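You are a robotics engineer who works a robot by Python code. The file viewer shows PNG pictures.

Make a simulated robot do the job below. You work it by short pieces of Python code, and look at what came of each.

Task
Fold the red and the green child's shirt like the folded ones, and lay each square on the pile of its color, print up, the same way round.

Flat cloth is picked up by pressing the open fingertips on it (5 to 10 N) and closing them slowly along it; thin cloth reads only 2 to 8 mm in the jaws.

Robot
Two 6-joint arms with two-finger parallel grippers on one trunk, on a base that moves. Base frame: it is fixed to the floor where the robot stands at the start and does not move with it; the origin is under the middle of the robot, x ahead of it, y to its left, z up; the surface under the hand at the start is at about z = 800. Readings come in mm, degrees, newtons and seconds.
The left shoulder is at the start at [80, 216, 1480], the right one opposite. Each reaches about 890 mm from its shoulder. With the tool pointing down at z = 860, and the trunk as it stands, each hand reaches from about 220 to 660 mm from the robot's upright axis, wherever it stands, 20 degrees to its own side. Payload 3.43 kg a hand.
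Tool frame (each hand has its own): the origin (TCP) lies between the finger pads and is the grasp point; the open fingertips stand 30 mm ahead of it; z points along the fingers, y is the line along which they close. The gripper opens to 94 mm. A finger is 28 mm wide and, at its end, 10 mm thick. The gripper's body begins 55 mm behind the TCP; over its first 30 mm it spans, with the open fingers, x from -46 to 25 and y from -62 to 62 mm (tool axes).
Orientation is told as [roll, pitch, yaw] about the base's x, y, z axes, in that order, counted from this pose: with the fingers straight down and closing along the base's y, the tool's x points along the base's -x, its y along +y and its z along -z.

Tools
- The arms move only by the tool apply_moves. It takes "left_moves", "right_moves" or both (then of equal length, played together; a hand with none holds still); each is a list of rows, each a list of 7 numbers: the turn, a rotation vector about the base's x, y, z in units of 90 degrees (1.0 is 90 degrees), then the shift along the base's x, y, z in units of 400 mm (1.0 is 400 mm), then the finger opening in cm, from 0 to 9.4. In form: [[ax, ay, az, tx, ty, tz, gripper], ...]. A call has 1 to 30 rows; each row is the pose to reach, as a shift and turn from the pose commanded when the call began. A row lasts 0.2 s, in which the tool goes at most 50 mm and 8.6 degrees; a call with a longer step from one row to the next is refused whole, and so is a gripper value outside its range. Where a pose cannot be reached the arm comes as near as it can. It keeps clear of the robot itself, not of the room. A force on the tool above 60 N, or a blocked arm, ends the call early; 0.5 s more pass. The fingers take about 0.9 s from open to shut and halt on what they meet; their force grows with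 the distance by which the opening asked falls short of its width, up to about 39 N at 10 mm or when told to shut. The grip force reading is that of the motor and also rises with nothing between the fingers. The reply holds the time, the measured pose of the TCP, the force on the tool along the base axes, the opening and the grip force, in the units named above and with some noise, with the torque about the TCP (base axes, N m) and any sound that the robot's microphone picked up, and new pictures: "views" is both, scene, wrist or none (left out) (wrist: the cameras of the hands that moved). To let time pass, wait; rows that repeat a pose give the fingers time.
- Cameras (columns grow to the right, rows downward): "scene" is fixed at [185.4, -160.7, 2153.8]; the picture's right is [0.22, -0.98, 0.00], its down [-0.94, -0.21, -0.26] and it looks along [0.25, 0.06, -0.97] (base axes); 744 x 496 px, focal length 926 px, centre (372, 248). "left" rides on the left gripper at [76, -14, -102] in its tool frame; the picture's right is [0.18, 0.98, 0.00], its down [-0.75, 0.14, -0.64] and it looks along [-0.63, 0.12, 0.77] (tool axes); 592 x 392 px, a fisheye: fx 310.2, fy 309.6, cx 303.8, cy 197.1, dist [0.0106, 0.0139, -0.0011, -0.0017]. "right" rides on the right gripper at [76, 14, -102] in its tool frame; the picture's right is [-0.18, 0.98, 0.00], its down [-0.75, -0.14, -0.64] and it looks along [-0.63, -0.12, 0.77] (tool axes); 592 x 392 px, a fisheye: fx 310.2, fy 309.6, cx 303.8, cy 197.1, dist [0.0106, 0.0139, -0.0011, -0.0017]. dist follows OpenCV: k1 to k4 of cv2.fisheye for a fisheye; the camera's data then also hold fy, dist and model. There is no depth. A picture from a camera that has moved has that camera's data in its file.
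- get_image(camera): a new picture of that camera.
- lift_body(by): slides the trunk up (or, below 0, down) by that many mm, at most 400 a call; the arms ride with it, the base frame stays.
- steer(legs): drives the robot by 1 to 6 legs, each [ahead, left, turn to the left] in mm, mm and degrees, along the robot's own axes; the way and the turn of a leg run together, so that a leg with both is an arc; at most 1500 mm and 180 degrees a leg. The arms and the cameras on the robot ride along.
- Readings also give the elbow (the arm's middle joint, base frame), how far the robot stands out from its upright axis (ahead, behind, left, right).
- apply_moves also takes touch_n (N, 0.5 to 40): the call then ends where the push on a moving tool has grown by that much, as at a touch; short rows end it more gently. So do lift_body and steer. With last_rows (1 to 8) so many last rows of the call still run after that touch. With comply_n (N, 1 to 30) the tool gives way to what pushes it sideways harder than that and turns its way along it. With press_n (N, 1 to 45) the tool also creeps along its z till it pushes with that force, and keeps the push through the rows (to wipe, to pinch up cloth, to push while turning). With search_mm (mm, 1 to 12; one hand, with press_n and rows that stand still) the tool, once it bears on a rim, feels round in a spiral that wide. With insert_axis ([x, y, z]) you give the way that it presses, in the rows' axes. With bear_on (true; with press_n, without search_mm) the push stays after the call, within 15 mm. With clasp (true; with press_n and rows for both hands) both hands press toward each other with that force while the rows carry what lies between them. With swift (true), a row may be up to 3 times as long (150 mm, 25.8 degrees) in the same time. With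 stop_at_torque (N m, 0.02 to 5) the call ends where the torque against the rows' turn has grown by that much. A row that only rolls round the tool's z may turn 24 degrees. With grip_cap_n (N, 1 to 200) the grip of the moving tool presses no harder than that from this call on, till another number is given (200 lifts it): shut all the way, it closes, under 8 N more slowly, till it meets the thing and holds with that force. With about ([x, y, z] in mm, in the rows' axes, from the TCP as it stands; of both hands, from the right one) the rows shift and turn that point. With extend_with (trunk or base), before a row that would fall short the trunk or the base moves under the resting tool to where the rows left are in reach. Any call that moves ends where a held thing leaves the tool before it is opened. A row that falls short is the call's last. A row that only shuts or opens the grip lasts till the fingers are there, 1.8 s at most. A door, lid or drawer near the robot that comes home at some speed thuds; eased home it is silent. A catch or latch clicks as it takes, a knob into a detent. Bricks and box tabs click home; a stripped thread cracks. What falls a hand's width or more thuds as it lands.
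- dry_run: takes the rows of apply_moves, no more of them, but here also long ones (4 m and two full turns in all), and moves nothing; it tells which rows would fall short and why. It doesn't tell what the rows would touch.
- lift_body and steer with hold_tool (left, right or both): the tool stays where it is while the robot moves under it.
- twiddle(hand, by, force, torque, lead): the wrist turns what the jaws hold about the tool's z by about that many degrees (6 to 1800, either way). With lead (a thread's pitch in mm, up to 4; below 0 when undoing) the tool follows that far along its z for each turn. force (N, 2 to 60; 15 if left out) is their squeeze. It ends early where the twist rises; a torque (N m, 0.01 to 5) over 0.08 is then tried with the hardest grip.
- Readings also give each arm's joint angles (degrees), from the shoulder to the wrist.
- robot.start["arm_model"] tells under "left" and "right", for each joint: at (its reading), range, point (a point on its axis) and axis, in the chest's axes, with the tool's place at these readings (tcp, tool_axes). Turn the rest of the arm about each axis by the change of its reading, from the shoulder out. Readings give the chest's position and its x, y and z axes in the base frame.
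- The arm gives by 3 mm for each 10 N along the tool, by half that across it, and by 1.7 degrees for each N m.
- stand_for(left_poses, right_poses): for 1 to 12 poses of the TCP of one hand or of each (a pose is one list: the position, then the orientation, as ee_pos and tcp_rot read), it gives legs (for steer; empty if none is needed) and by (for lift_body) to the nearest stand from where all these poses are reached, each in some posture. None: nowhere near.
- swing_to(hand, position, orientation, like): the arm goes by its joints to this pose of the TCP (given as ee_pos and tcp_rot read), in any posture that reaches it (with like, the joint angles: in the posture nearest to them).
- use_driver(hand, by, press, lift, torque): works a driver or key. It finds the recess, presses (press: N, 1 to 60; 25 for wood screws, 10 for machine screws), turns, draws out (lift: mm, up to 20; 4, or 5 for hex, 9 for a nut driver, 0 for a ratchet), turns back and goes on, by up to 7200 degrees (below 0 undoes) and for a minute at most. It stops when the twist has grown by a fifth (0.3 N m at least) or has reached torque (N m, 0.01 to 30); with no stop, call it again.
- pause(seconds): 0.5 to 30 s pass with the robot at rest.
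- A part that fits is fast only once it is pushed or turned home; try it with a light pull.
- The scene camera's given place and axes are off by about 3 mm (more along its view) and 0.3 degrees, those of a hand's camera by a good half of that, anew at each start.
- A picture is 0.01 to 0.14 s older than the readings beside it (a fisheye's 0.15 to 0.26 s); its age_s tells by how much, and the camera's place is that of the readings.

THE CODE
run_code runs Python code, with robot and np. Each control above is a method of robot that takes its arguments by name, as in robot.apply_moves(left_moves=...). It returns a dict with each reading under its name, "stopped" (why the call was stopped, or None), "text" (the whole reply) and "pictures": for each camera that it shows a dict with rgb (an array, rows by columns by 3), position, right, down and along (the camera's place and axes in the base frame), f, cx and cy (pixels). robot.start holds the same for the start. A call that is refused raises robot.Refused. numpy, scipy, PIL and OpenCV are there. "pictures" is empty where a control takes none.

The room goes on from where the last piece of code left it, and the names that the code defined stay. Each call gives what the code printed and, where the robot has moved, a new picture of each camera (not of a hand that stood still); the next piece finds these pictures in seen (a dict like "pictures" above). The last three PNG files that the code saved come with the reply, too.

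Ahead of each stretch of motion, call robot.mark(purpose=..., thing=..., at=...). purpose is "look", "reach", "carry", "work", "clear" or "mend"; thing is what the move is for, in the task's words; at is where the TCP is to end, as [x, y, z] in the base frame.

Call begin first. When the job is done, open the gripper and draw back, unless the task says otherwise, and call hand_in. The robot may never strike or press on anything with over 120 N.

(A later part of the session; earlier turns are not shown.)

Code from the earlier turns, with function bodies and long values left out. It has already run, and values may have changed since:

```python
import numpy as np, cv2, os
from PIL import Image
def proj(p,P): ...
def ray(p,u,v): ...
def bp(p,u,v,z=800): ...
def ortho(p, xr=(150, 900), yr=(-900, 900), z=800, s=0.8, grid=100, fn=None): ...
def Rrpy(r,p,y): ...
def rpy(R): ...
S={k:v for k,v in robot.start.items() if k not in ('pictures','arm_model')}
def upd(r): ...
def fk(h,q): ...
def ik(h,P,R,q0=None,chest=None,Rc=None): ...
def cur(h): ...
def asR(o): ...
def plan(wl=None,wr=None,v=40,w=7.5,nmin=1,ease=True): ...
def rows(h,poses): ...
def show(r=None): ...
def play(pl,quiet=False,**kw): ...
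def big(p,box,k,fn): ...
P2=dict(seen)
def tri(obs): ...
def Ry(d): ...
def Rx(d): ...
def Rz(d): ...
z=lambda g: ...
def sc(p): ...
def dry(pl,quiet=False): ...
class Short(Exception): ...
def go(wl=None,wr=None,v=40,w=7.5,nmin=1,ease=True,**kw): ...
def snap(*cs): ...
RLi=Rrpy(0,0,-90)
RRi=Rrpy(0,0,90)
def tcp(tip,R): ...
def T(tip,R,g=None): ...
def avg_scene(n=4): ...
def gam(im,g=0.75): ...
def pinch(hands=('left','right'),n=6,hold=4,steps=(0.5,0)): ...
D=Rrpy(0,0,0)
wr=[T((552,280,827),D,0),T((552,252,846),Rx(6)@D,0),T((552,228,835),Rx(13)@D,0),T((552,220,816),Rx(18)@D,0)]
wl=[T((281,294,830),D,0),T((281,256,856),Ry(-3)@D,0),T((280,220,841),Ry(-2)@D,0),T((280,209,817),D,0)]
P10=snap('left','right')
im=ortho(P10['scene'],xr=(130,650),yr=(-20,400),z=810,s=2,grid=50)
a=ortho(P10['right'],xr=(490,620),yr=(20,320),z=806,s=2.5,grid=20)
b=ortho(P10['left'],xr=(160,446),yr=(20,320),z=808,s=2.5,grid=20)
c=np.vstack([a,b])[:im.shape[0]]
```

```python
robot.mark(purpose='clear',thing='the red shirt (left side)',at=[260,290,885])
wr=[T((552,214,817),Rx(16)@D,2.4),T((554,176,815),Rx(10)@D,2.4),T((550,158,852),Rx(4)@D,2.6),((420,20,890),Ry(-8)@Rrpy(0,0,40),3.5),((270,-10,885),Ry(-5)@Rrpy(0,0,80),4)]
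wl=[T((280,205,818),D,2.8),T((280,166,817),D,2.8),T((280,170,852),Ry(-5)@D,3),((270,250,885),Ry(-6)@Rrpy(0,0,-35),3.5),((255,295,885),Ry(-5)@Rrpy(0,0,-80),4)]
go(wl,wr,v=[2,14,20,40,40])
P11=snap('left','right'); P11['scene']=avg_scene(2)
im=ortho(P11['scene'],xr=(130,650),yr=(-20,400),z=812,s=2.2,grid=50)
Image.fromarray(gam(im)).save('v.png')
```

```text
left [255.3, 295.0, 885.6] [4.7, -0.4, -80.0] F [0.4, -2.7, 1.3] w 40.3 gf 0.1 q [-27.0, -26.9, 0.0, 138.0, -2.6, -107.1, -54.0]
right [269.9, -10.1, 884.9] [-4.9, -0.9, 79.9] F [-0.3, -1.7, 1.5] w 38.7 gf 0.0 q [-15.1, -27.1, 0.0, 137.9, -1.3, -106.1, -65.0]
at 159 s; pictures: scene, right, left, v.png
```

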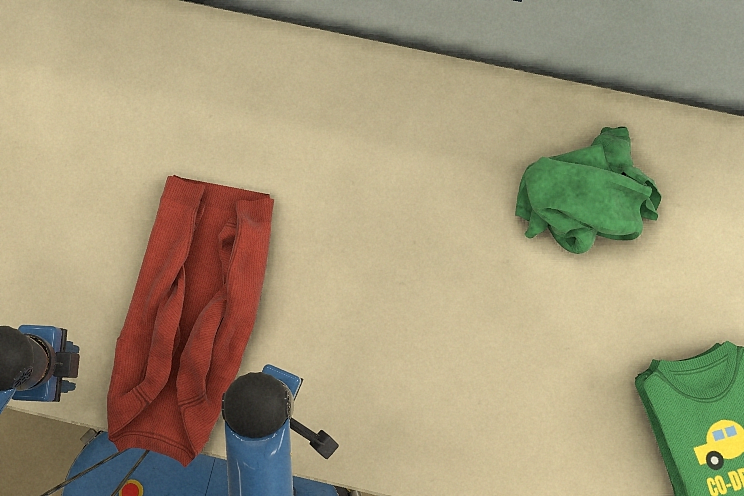

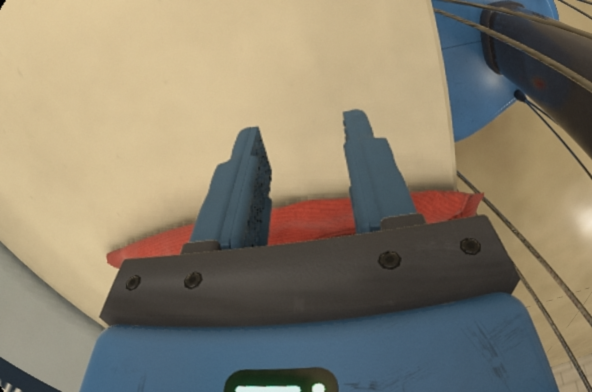

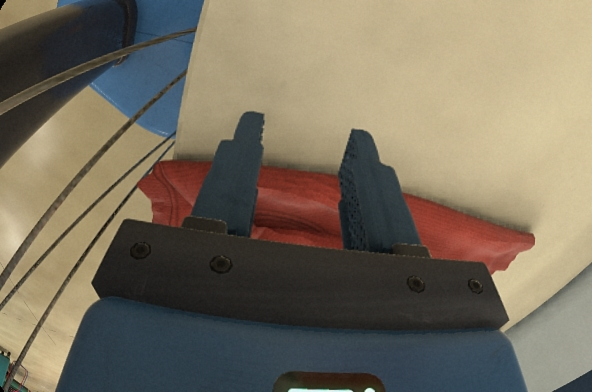

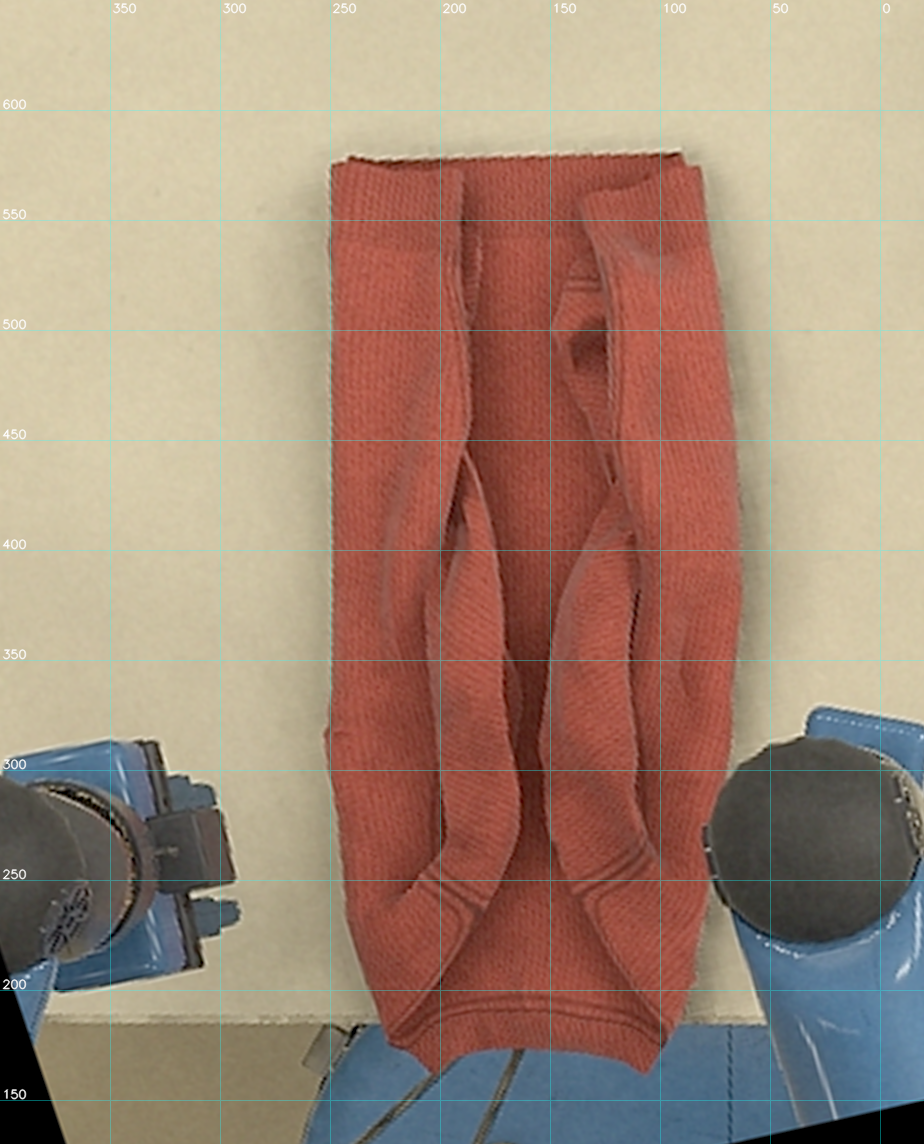

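```python
robot.mark(purpose='reach',thing='the red shirt (hem)',at=[563,226,837])
upd(robot.lift_body(by=90))
go([((420,255,940),RLi,3.6),((555,227,885),Ry(2)@RLi,3.6),((562,226,858),Ry(3)@RLi,3.6)],[((425,65,940),RRi,3.6),((555,104,885),Ry(2)@RRi,3.6),((563,105,858),Ry(3)@RRi,3.6)],v=[42,38,18])
P11=snap('left','right')
a=ortho(P11['left'],xr=(480,620),yr=(140,300),z=808,s=4.5,grid=20)
b=ortho(P11['right'],xr=(480,620),yr=(30,190),z=808,s=4.5,grid=20)
Image.fromarray(gam(np.hstack([a,b]))).save('v.png')
```

```text
left [562.0, 226.1, 858.2] [-2.9, -0.5, -90.2] F [0.1, -0.6, 2.0] w 37.4 gf 0.1 q [-16.8, 28.1, 0.0, 55.0, 1.3, -85.7, -73.8]
right [562.8, 104.8, 859.1] [2.9, 0.0, 90.4] F [-2.4, 0.4, 2.4] w 35.8 gf 0.0 q [-18.0, 29.0, 0.0, 53.8, 0.9, -85.5, -72.3]
at 163 s; pictures: scene, right, left, v.png
```

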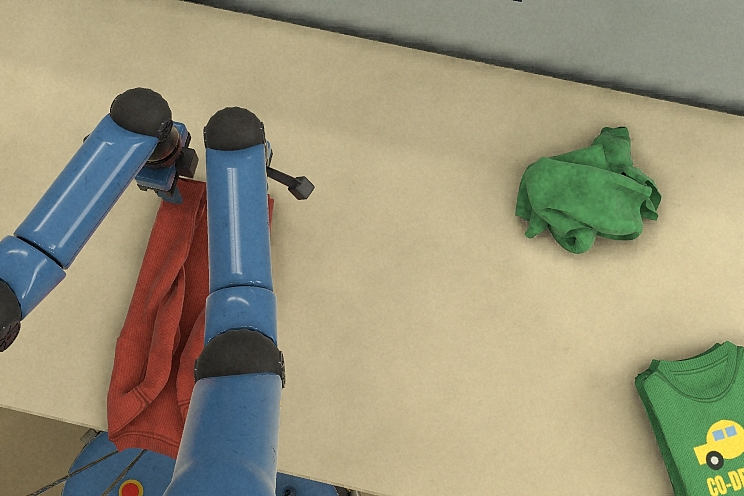

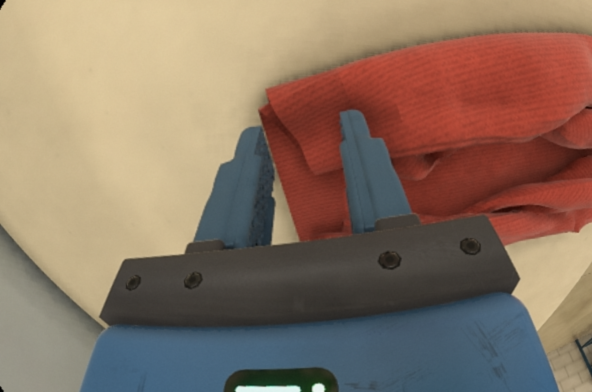

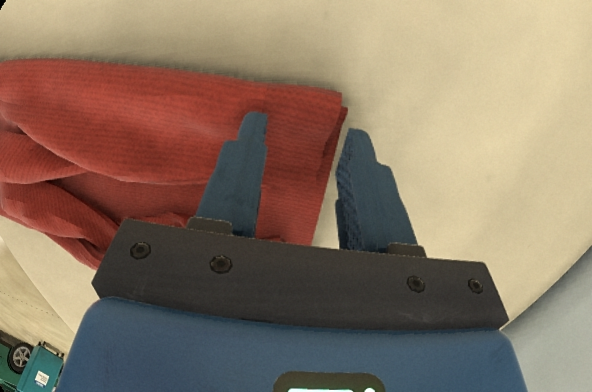

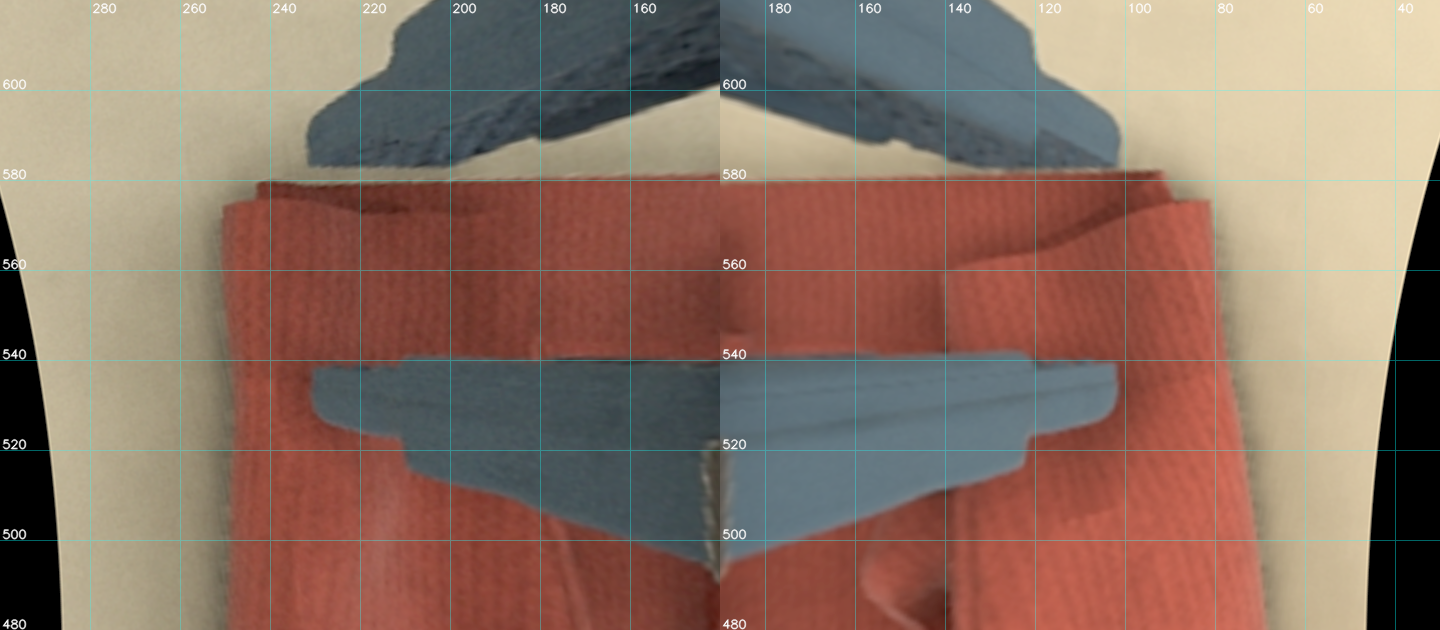

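```python
go([((557,226,838),Ry(3)@RLi,3.6)],[((558,105,837),Ry(3)@RRi,3.6)],v=10)
pinch(n=6,steps=(0,))
```

```text
left [557.0, 225.5, 838.2] [-3.1, 0.1, -89.7] F [0.6, -0.7, 3.4] w 36.2 gf 0.1 q [-17.2, 28.6, 0.0, 50.4, 0.8, -82.0, -72.8]
right [558.4, 105.0, 837.5] [3.4, 0.1, 89.9] F [-1.7, 0.1, 5.4] w 35.8 gf 0.1 q [-18.1, 30.0, 0.0, 48.0, 1.0, -81.2, -71.8]
left [556.7, 225.5, 836.0] [-3.4, 0.2, -89.6] F [0.7, -1.6, 5.8] w 3.2 gf 39.3 q [-17.1, 29.2, 0.0, 48.9, 0.9, -81.5, -72.9]
right [557.5, 105.0, 834.9] [3.1, -0.1, 89.9] F [-1.6, 0.1, 5.5] w 2.6 gf 38.6 q [-18.1, 29.8, 0.0, 47.7, 1.1, -80.5, -71.8]
dt 3.0
at 168 s; pictures: scene, right, left
```

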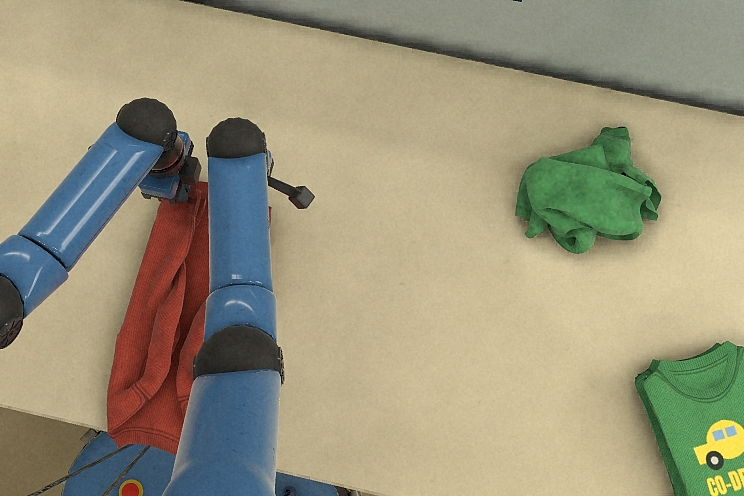

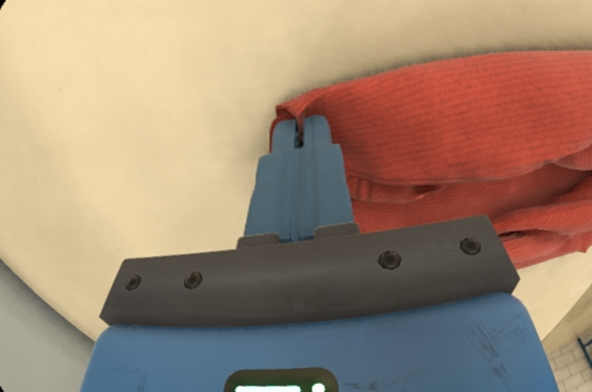

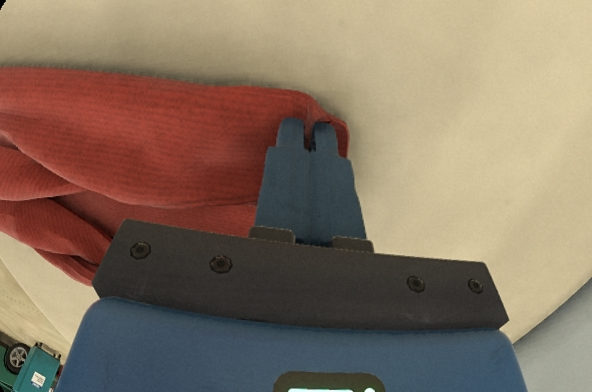

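```python
P11=snap('left','right')
z1=np.hstack([big(P11['left'],(220,50,400,200),4,None),big(P11['right'],(220,50,400,200),4,None)])
robot.mark(purpose='work',thing='the red shirt (fold the hem to the collar)',at=[200,226,860])
go([T((548,225,865),RLi,0)],[T((549,105,865),RRi,0)],v=16)
P11=snap('left','right')
z2=np.hstack([big(P11['left'],(220,50,400,200),4,None),big(P11['right'],(220,50,400,200),4,None)])
Image.fromarray(gam(np.vstack([z1,z2]))).save('v.png')
```

```text
left [547.7, 225.3, 893.2] [0.1, 0.1, -90.0] F [0.2, -1.8, 0.4] w 3.2 gf 39.3 q [-17.9, 22.4, 0.0, 70.5, -0.2, -92.8, -72.3]
right [549.5, 104.8, 893.8] [0.2, 0.1, 90.0] F [-2.0, 1.6, -1.8] w 2.6 gf 38.9 q [-18.8, 23.4, 0.0, 69.1, 0.0, -92.7, -70.9]
at 171 s; pictures: scene, right, left, v.png
```

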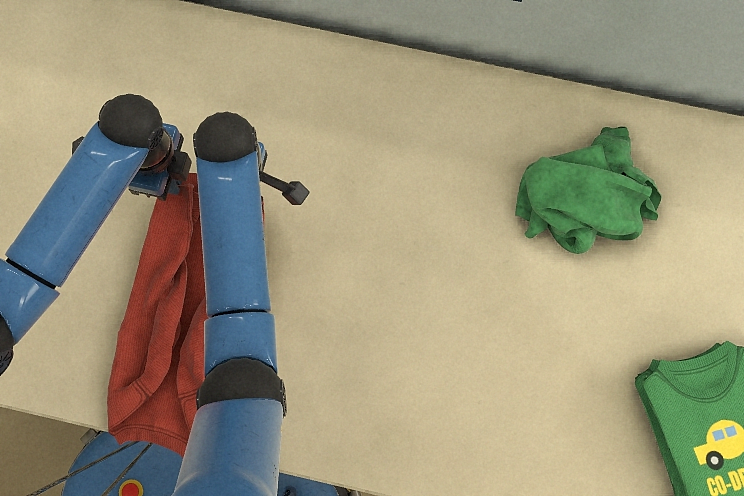

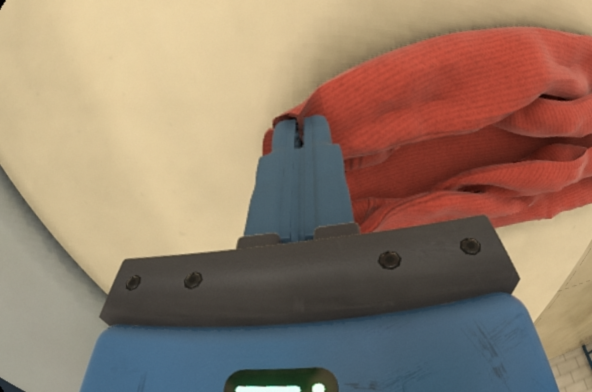

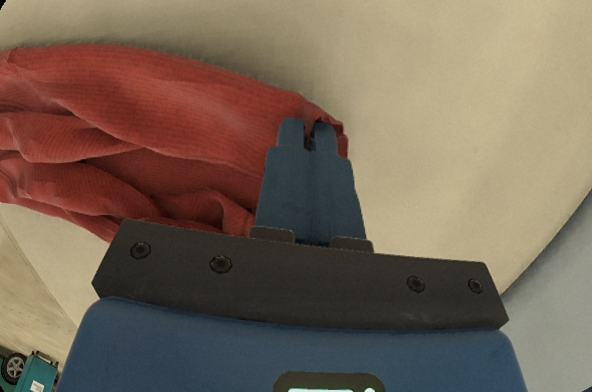

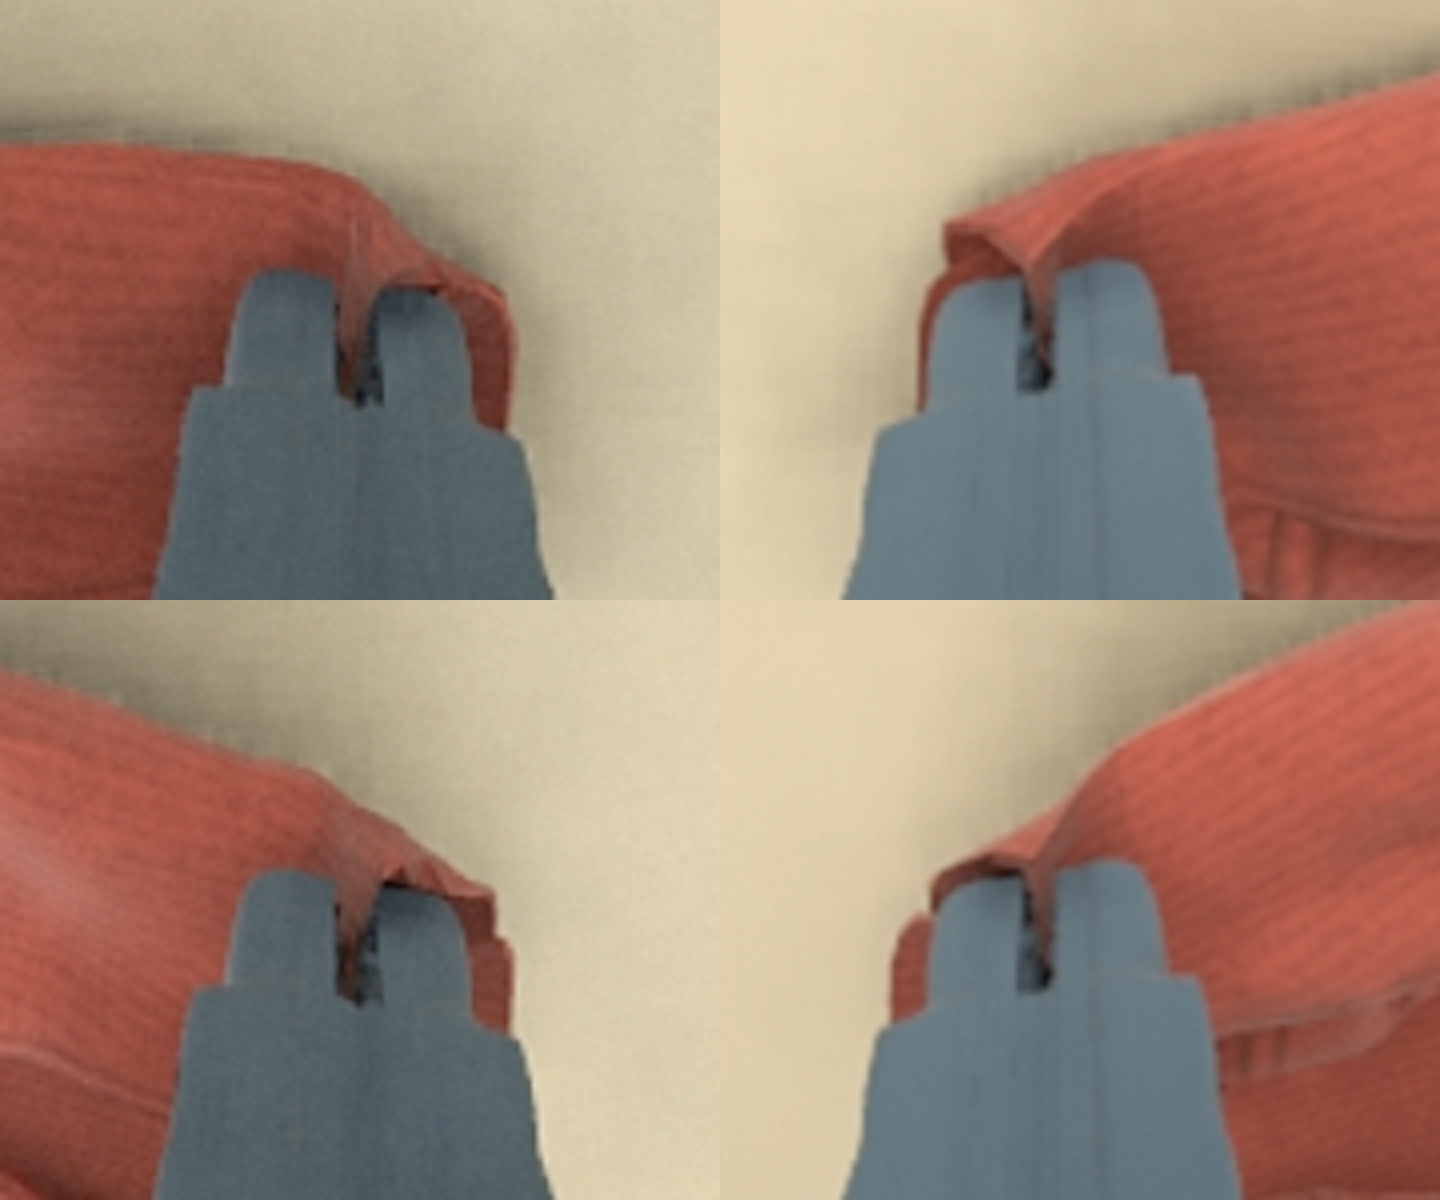

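```python
cx_,r_=386,168
wl=[];wr=[]
for a in (45,70,95,120,145,165,180):
    x=cx_+r_*np.cos(np.radians(a)); zz=808+18*a/180+0.86*r_*np.sin(np.radians(a))
    pt=-12*np.sin(np.radians(a))-5*a/180; ro=7*a/180; yo=-3*a/180
    wl.append(T((x,225+yo,zz),Rx(-ro)@Ry(pt)@RLi,0)); wr.append(T((x,105+yo-1,zz),Rx(ro)@Ry(pt)@RRi,0))
go(wl,wr,v=[24,26,26,26,24,20,15])
P11=snap('left','right'); P11['scene']=avg_scene(2)
im=ortho(P11['scene'],xr=(130,500),yr=(-20,400),z=825,s=2.2,grid=50)
Image.fromarray(gam(im)).save('v.png')
```

```text
left [215.0, 225.6, 856.0] [5.3, -7.0, -90.2] F [-0.2, -1.0, 2.3] w 2.9 gf 39.0 q [-46.8, -29.4, 0.0, 117.5, 1.0, -79.3, -43.5]
right [215.5, 97.8, 855.4] [-4.9, -7.2, 89.7] F [-2.5, 0.7, 3.0] w 2.6 gf 39.3 q [-47.6, -28.7, 0.0, 117.0, 1.2, -79.7, -41.7]
at 181 s; pictures: scene, right, left, v.png
```

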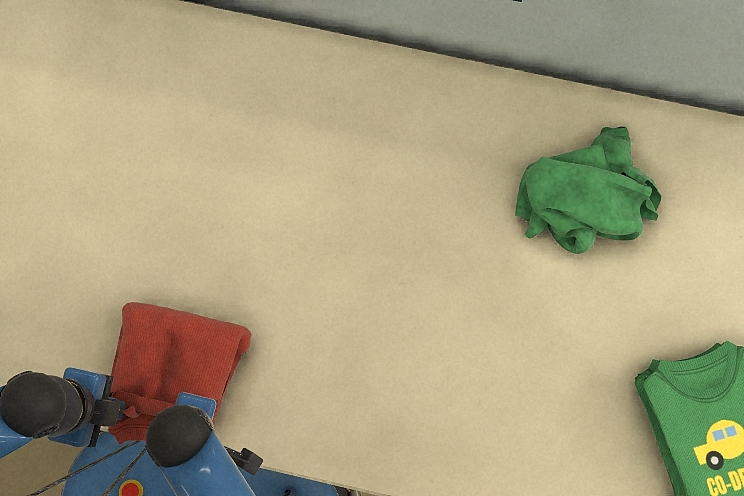

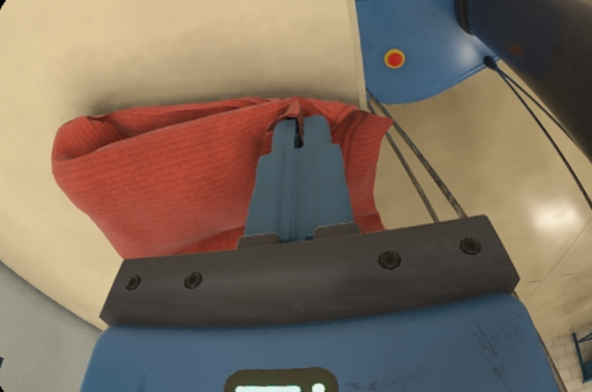

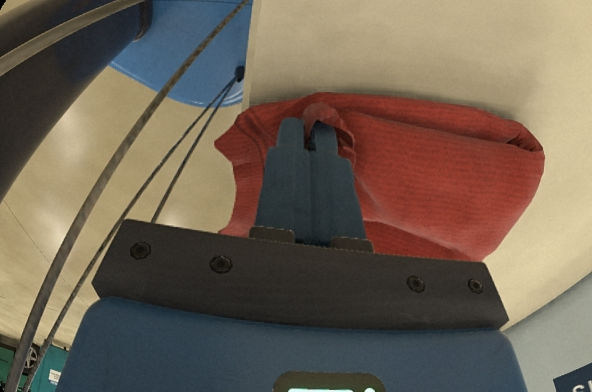

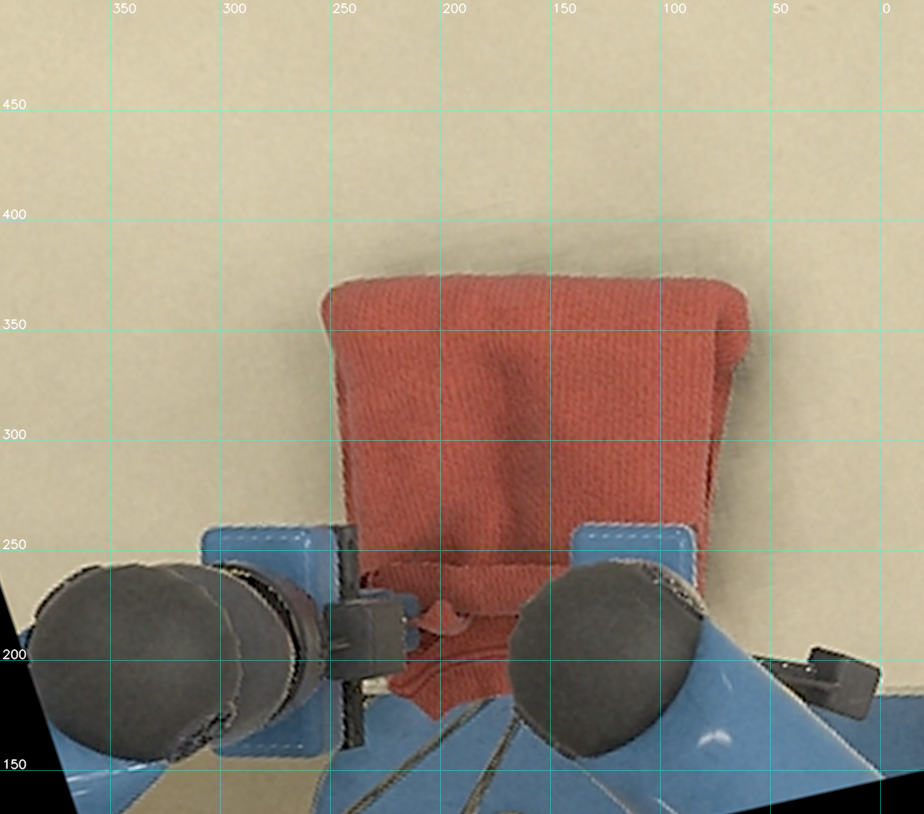

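```python
robot.mark(purpose='reach',thing='the folded red shirt',at=[356,222,845])
wl=[T((215,222,827),Rx(-7)@Ry(-4)@RLi,2.0),T((194,224,826),Rx(-10)@RLi,2.0),T((194,228,862),Rx(-9)@RLi,2.2),T((290,226,880),Rx(-3)@Ry(4)@RLi,5),T((350,221,868),Ry(14)@RLi,6.4)]
wr=[T((215,101,827),Rx(7)@Ry(-4)@RRi,2.0),T((194,99,826),Rx(10)@RRi,2.0),T((194,95,862),Rx(9)@RRi,2.2),T((290,92,880),Rx(3)@Ry(4)@RRi,5),T((350,96,868),Ry(14)@RRi,6.4)]
go(wl,wr,v=[2,12,20,35,28])
P11=snap('left','right'); P11['scene']=avg_scene(2)
a=ortho(P11['left'],xr=(160,420),yr=(130,320),z=825,s=3.5,grid=20)
b=ortho(P11['right'],xr=(160,420),yr=(0,190),z=825,s=3.5,grid=20)
Image.fromarray(gam(np.hstack([a,b]))).save('v.png')
```

```text
left [358.3, 220.7, 896.5] [-14.0, -0.1, -90.1] F [0.0, -1.3, 0.6] w 64.6 gf 0.0 q [-25.2, 1.0, 0.0, 98.8, 6.4, -112.3, -63.3]
right [357.0, 96.1, 896.7] [13.7, 0.3, 90.0] F [-2.3, -0.3, 1.5] w 64.3 gf 0.0 q [-25.2, 0.5, 0.0, 99.4, 6.0, -112.3, -62.9]
at 186 s; pictures: scene, right, left, v.png
```

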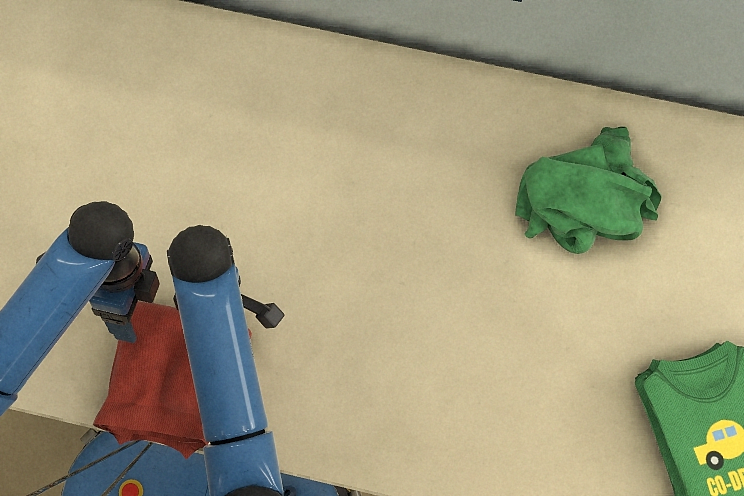

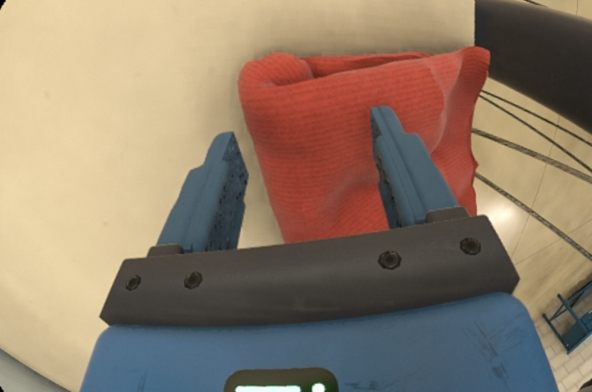

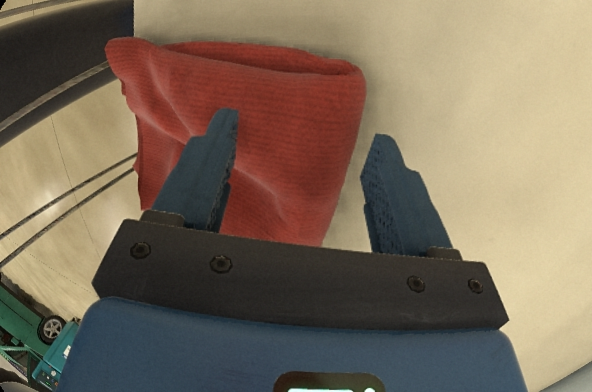

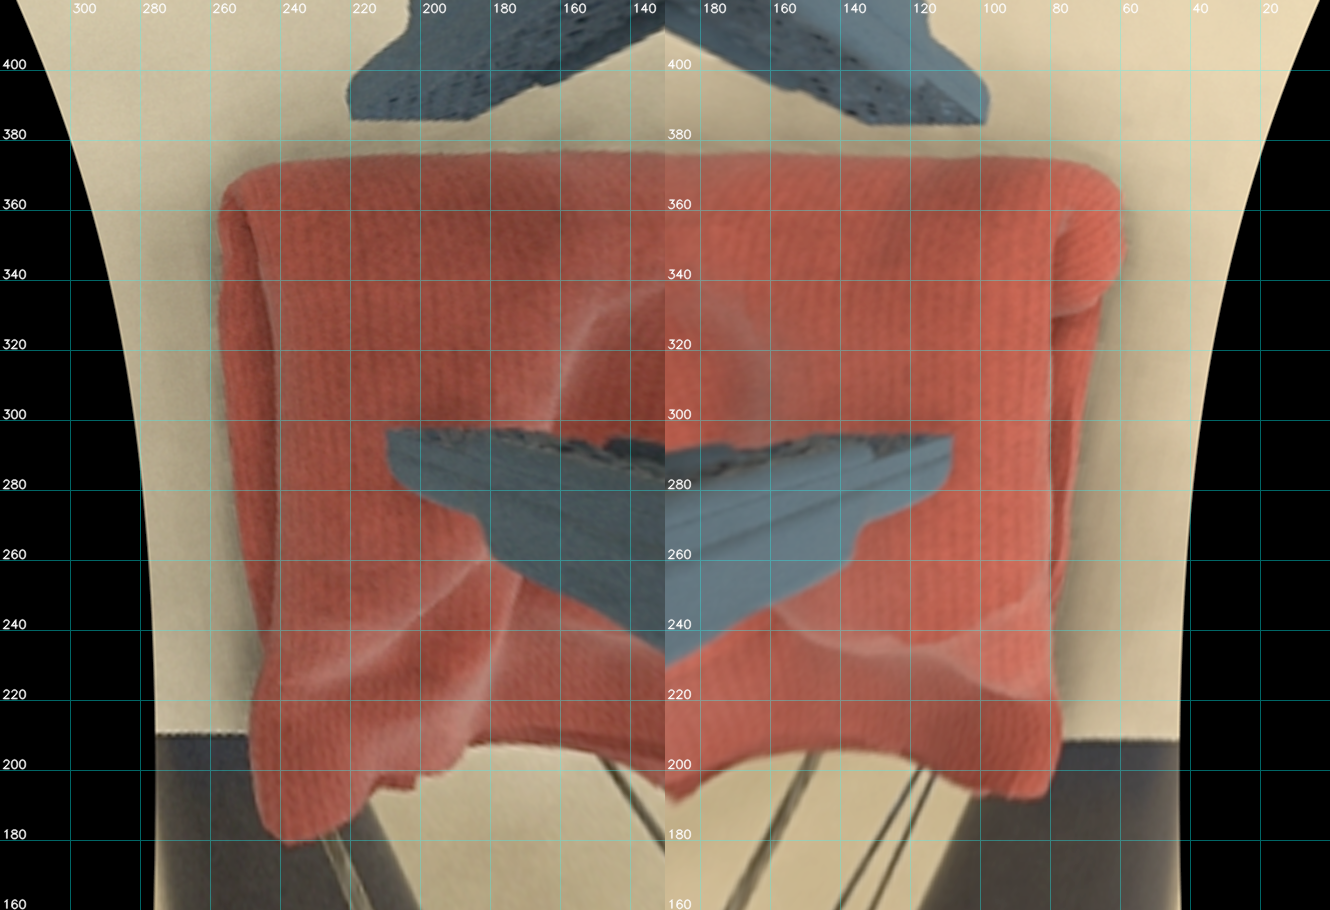

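```python
go([T((352,221,835),Ry(14)@RLi,6.4),T((351,221,815),Ry(14)@RLi,6.4)],[T((352,97,835),Ry(14)@RRi,6.4),T((351,97,815),Ry(14)@RRi,6.4)],v=[20,10])
pinch(n=7,steps=(0,))
P11=snap('left','right')
Image.fromarray(gam(np.hstack([big(P11['left'],(160,30,420,230),3,None),big(P11['right'],(200,30,460,230),3,None)]))).save('v.png')
```

```text
left [357.5, 221.4, 844.4] [-14.0, -0.1, -90.1] F [0.9, -0.8, 1.9] w 64.6 gf 0.0 q [-25.2, 1.1, 0.0, 89.2, 6.1, -103.0, -64.5]
right [358.1, 97.2, 844.4] [14.0, -0.2, 90.1] F [-0.4, 1.1, 3.6] w 64.3 gf 0.6 q [-24.9, 1.0, 0.0, 89.3, 6.3, -102.9, -64.2]
left [355.9, 221.2, 842.3] [-14.4, -0.2, -90.0] F [-0.2, -0.9, 10.3] w 13.4 gf 39.5 q [-25.1, 1.3, 0.0, 88.5, 6.3, -102.8, -64.5]
right [356.7, 97.2, 842.4] [14.3, -0.3, 90.0] F [-1.4, 0.6, 9.4] w 12.8 gf 39.2 q [-24.9, 1.2, 0.0, 88.7, 6.4, -102.7, -64.3]
dt 3.2
at 191 s; pictures: scene, right, left, v.png
```

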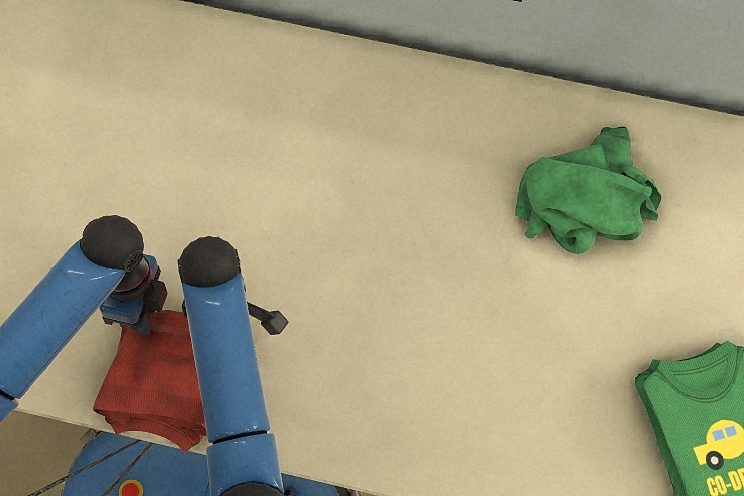

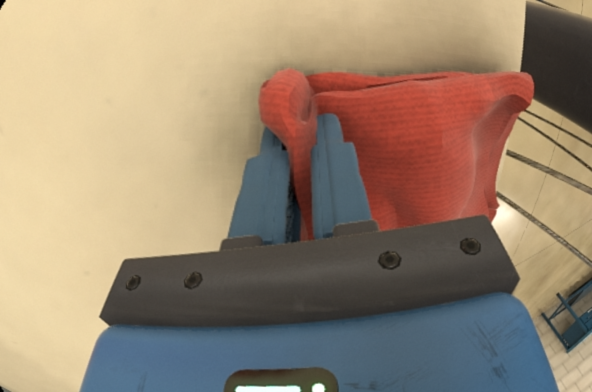

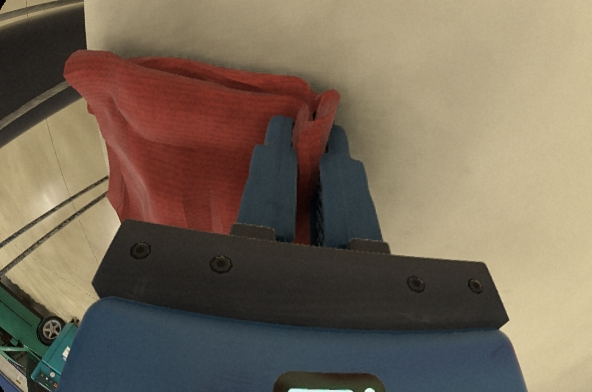

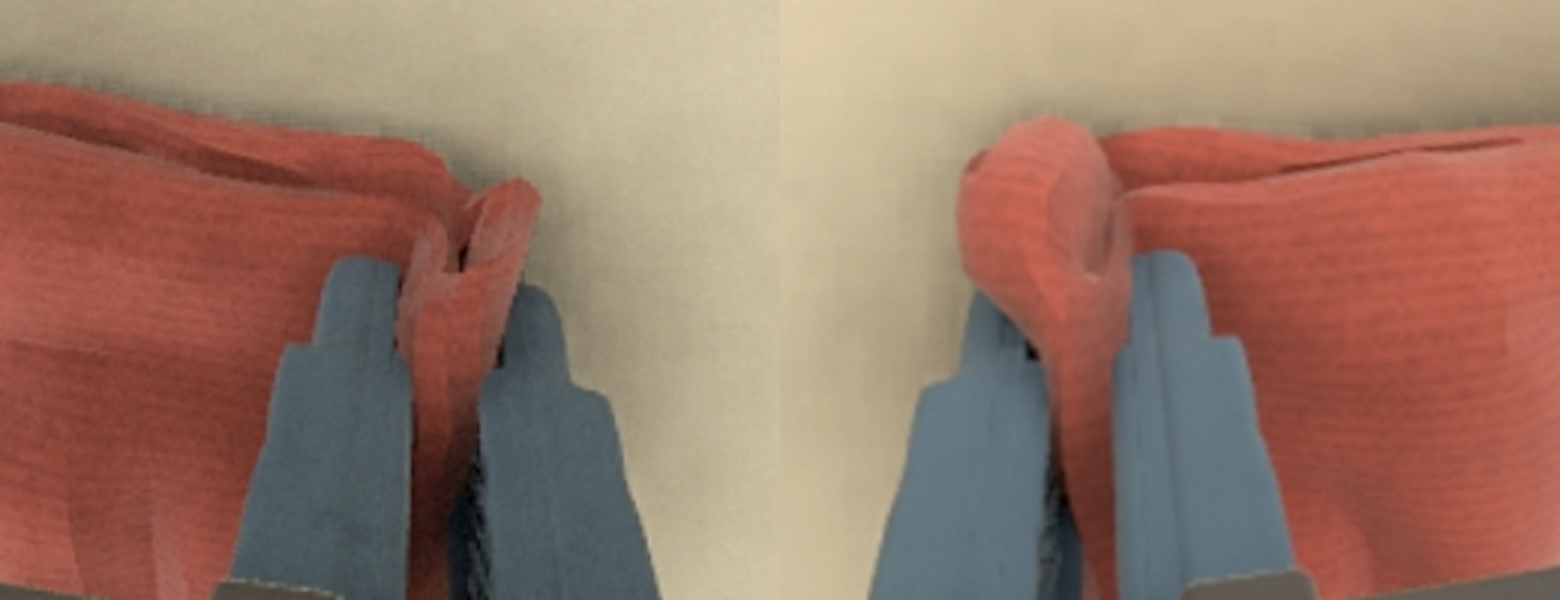

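```python
robot.mark(purpose='carry',thing='the folded red shirt',at=[460,221,1125])
wp=[(352,860,10),(375,950,-2),(420,1040,-18),(465,1100,-28)]
go([T((x,221,zz),Ry(pt)@RLi,0) for x,zz,pt in wp],[T((x,97,zz),Ry(pt)@RRi,0) for x,zz,pt in wp],v=[18,26,28,22])
print('table end',bp(P2['left'],335,247,800),bp(P2['left'],397,236,800))
```

```text
left [451.2, 221.0, 1123.2] [28.4, 0.1, -89.6] F [-1.2, -2.5, -0.2] w 12.2 gf 34.1 q [-29.6, 7.1, 0.0, 132.7, -15.1, -113.9, -69.6]
right [451.3, 97.0, 1123.4] [-28.2, 0.3, 90.1] F [-1.0, -0.2, -1.2] w 11.8 gf 37.8 q [-29.3, 7.1, 0.0, 132.9, -14.9, -114.2, -70.0]
table end [ 400.37131532 1079.385535    800.        ] [ 295.00595423 1085.88006379  800.        ]
at 194 s; pictures: scene, right, left
```

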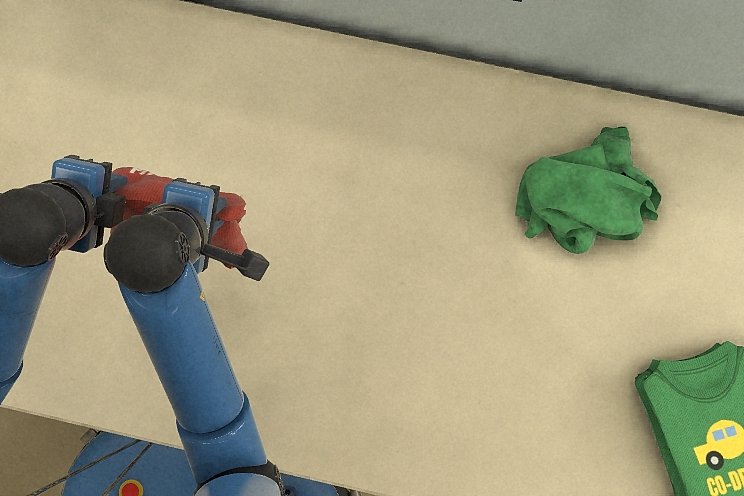

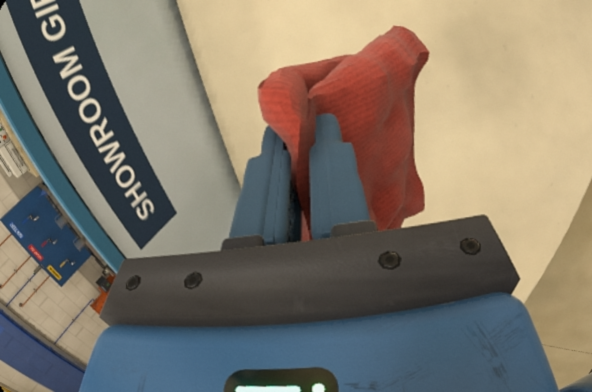

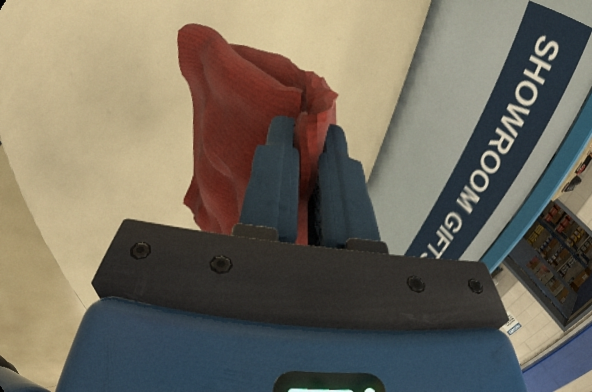

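```python
P12=snap('left','right')
Image.fromarray(gam(np.hstack([big(P12['left'],(160,0,400,250),3,None),big(P12['right'],(230,0,470,250),3,None)]))).save('v.png')
print(tri([(P12['left'],182,30),(P12['right'],424,208)]),tri([(P12['left'],186,207),(P12['right'],427,52)]))
def frame(c,hd): 
    u=np.array([np.cos(np.radians(hd)),np.sin(np.radians(hd)),0]); n=np.array([-u[1],u[0],0]); return np.array([c[0],c[1],0.]),u,n
def pile_pose(c,hd,uu,zz,pt,half=62,g=0,roll=0):
    C,u,n=frame(c,hd); p=C+uu*u+[0,0,zz]
    return T(p+half*n,Rz(hd)@Rx(-roll)@Ry(pt)@RLi,g),T(p-half*n,Rz(hd)@Rx(roll)@Ry(pt)@RRi,g)
RC=(359,780)
for uu,zz,pt in [(110,1090,-28),(70,1020,-30),(0,950,-38),(-66,893,-48)]:
    l,r_=pile_pose(RC,-35,uu,zz,pt)
    kw=dict(chest=(-90,880,1440),Rc=Rz(-20))
    print(uu,ik('left',l[0],l[1],**kw),ik('right',r_[0],r_[1],**kw))
```

```text
(array([424.4, 250.6, 962.3]), array([1.7, 1.7])) (array([424.5,  84. , 975.1]), array([0.8, 0.8]))
110 (array([ -13.8,   18. ,    0. ,  115.2,    0.6, -105.2,  -90.9]), 0.0) (array([ -30.9,   20. ,    0. ,  112. ,  -21.1, -110.4,  -55.3]), 0.0)
70 (array([-13.6,   5.2,   0. , 117.6,   0.7, -92.8, -91.2]), 0.0) (array([ -35.9,    9.8,    0. ,  111.7,  -23.2, -100.6,  -47.7]), 0.0)
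0 (array([-13.1, -14.6,   0. , 121.1,   1.3, -68.6, -92. ]), 0.0) (array([-48.9,  -2.5,   0. , 109.7, -33.6, -88.5, -30.9]), 0.0)
-66 (array([-11.9, -30.3,   0. , 116.4,   3.7, -38.2, -94.9]), 0.0) (array([-65.3,  -7.9,   0. ,  99.9, -47.4, -84.1,  -8. ]), 0.0)
at 195 s; pictures: v.png
```

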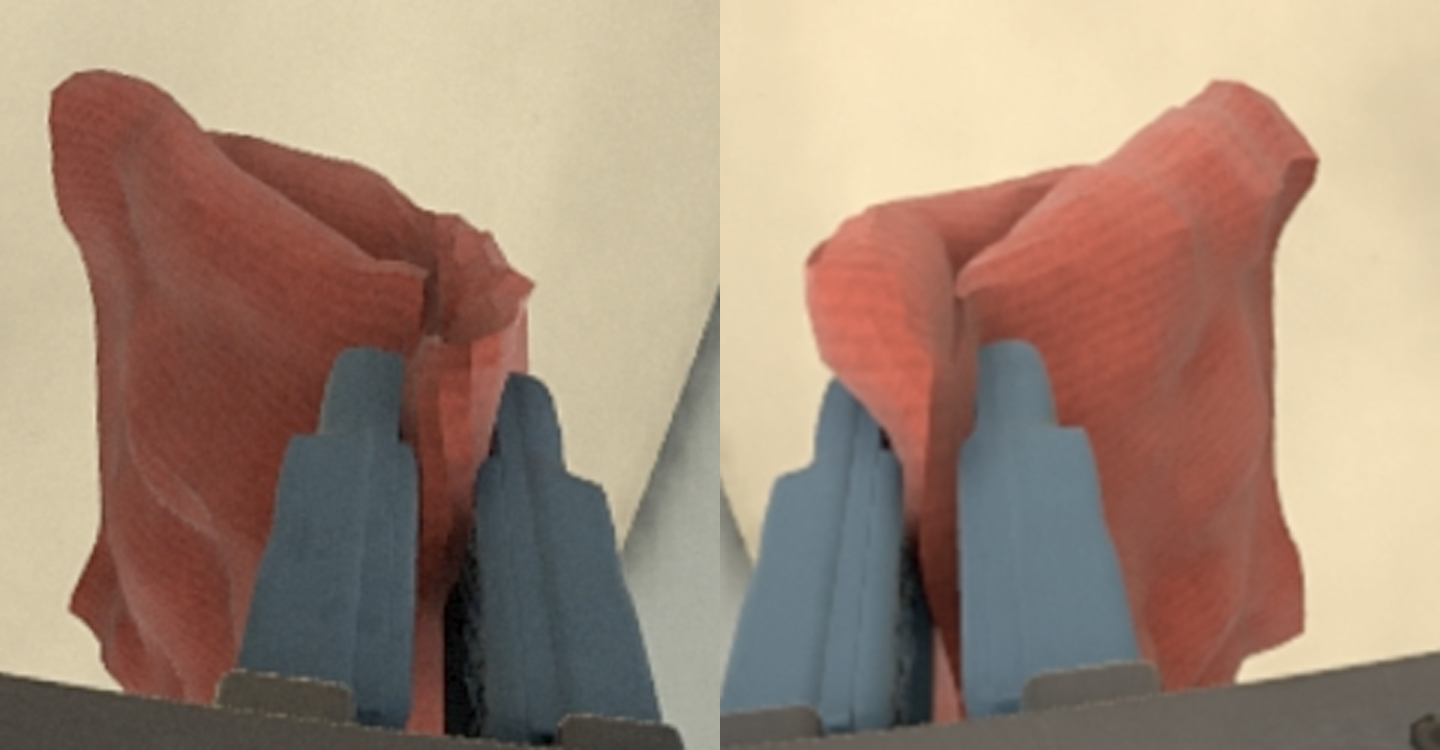

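```python
def leg_to(x,y,hd):
    x0,y0,h0=S['robot x, y, heading']; th=np.radians(hd-h0)
    d=Rz(-h0)[:2,:2]@np.array([x-x0,y-y0]); k=1 if abs(th)<1e-6 else 2*np.sin(th/2)/th
    a=Rz(-np.degrees(th)/2)[:2,:2]@d/k
    return [round(float(a[0]),1),round(float(a[1]),1),round(float(hd-h0),1)]
lg=leg_to(-100,910,-24); print(lg)
robot.mark(purpose='carry',thing='the folded red shirt',at=[340,780,1123])
r=upd(robot.steer(legs=[lg])); show(); print(S['robot x, y, heading'],S['chest position'])
```

```text
[-256.9, 714.7, -24.2]
left [330.7, 760.4, 1122.6] [28.3, 0.0, -113.5] F [-1.3, -1.8, 0.9] w 12.2 gf 33.7 q [-29.4, 7.1, 0.0, 132.7, -14.8, -113.9, -69.6]
right [280.8, 646.2, 1123.1] [-28.0, 0.0, 66.4] F [-2.6, 2.4, -0.4] w 11.5 gf 36.8 q [-29.1, 7.2, 0.0, 132.8, -14.6, -114.4, -70.0]
[-108.5, 882.5, -23.3] [-107.6, 884.0, 1440.0]
at 201 s; pictures: scene, right, left
```

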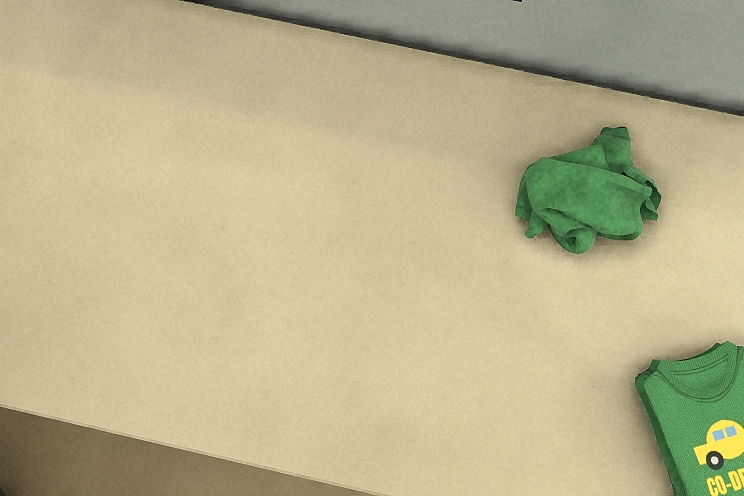

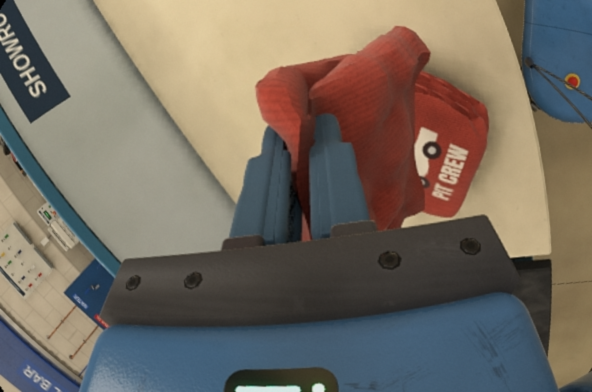

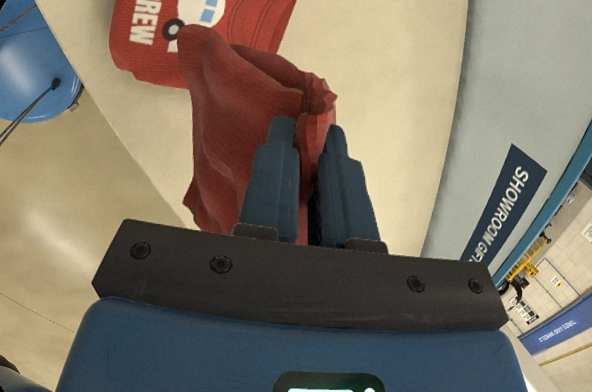

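```python
P13=snap('left','right')
print('wheelR',tri([(P13['right'],431,150),(P13['left'],173,30)]))
a=ortho(P13['left'],xr=(200,520),yr=(600,960),z=868,s=2,grid=50); b=ortho(P13['right'],xr=(200,520),yr=(600,960),z=868,s=2,grid=50)
Image.fromarray(gam(np.hstack([a,b]))).save('v.png')
def pile_path(c,hd,pts,**k):
    L=[pile_pose(c,hd,*p,**k) for p in pts]; return [l[0] for l in L],[l[1] for l in L]
wl,wr=pile_path(RC,-35,[(120,1095,-32),(160,1060,-35),(140,1003,-38),(92,975,-40),(30,945,-43),(-25,914,-46),(-66,894,-48)])
dry(plan(wl,wr,v=22));
```

```text
wheelR (array([316.1, 781.9, 874.5]), array([0.1, 0.1]))
24 rows; right hand would fall short: row 23, 24 (row 23: the arm would meet the robot's body; short by 15.0 mm and 1.0 degrees; no clear posture reaches the last pose from here; it does with the base 0.0 mm ahead and 100.0 to the left; it does with the tool turned by [9.0, 12.0, 0.0] degrees about the base axes; with extend_with the robot looks for a place from which the rows are in reach)
at 207 s; pictures: scene, v.png
```

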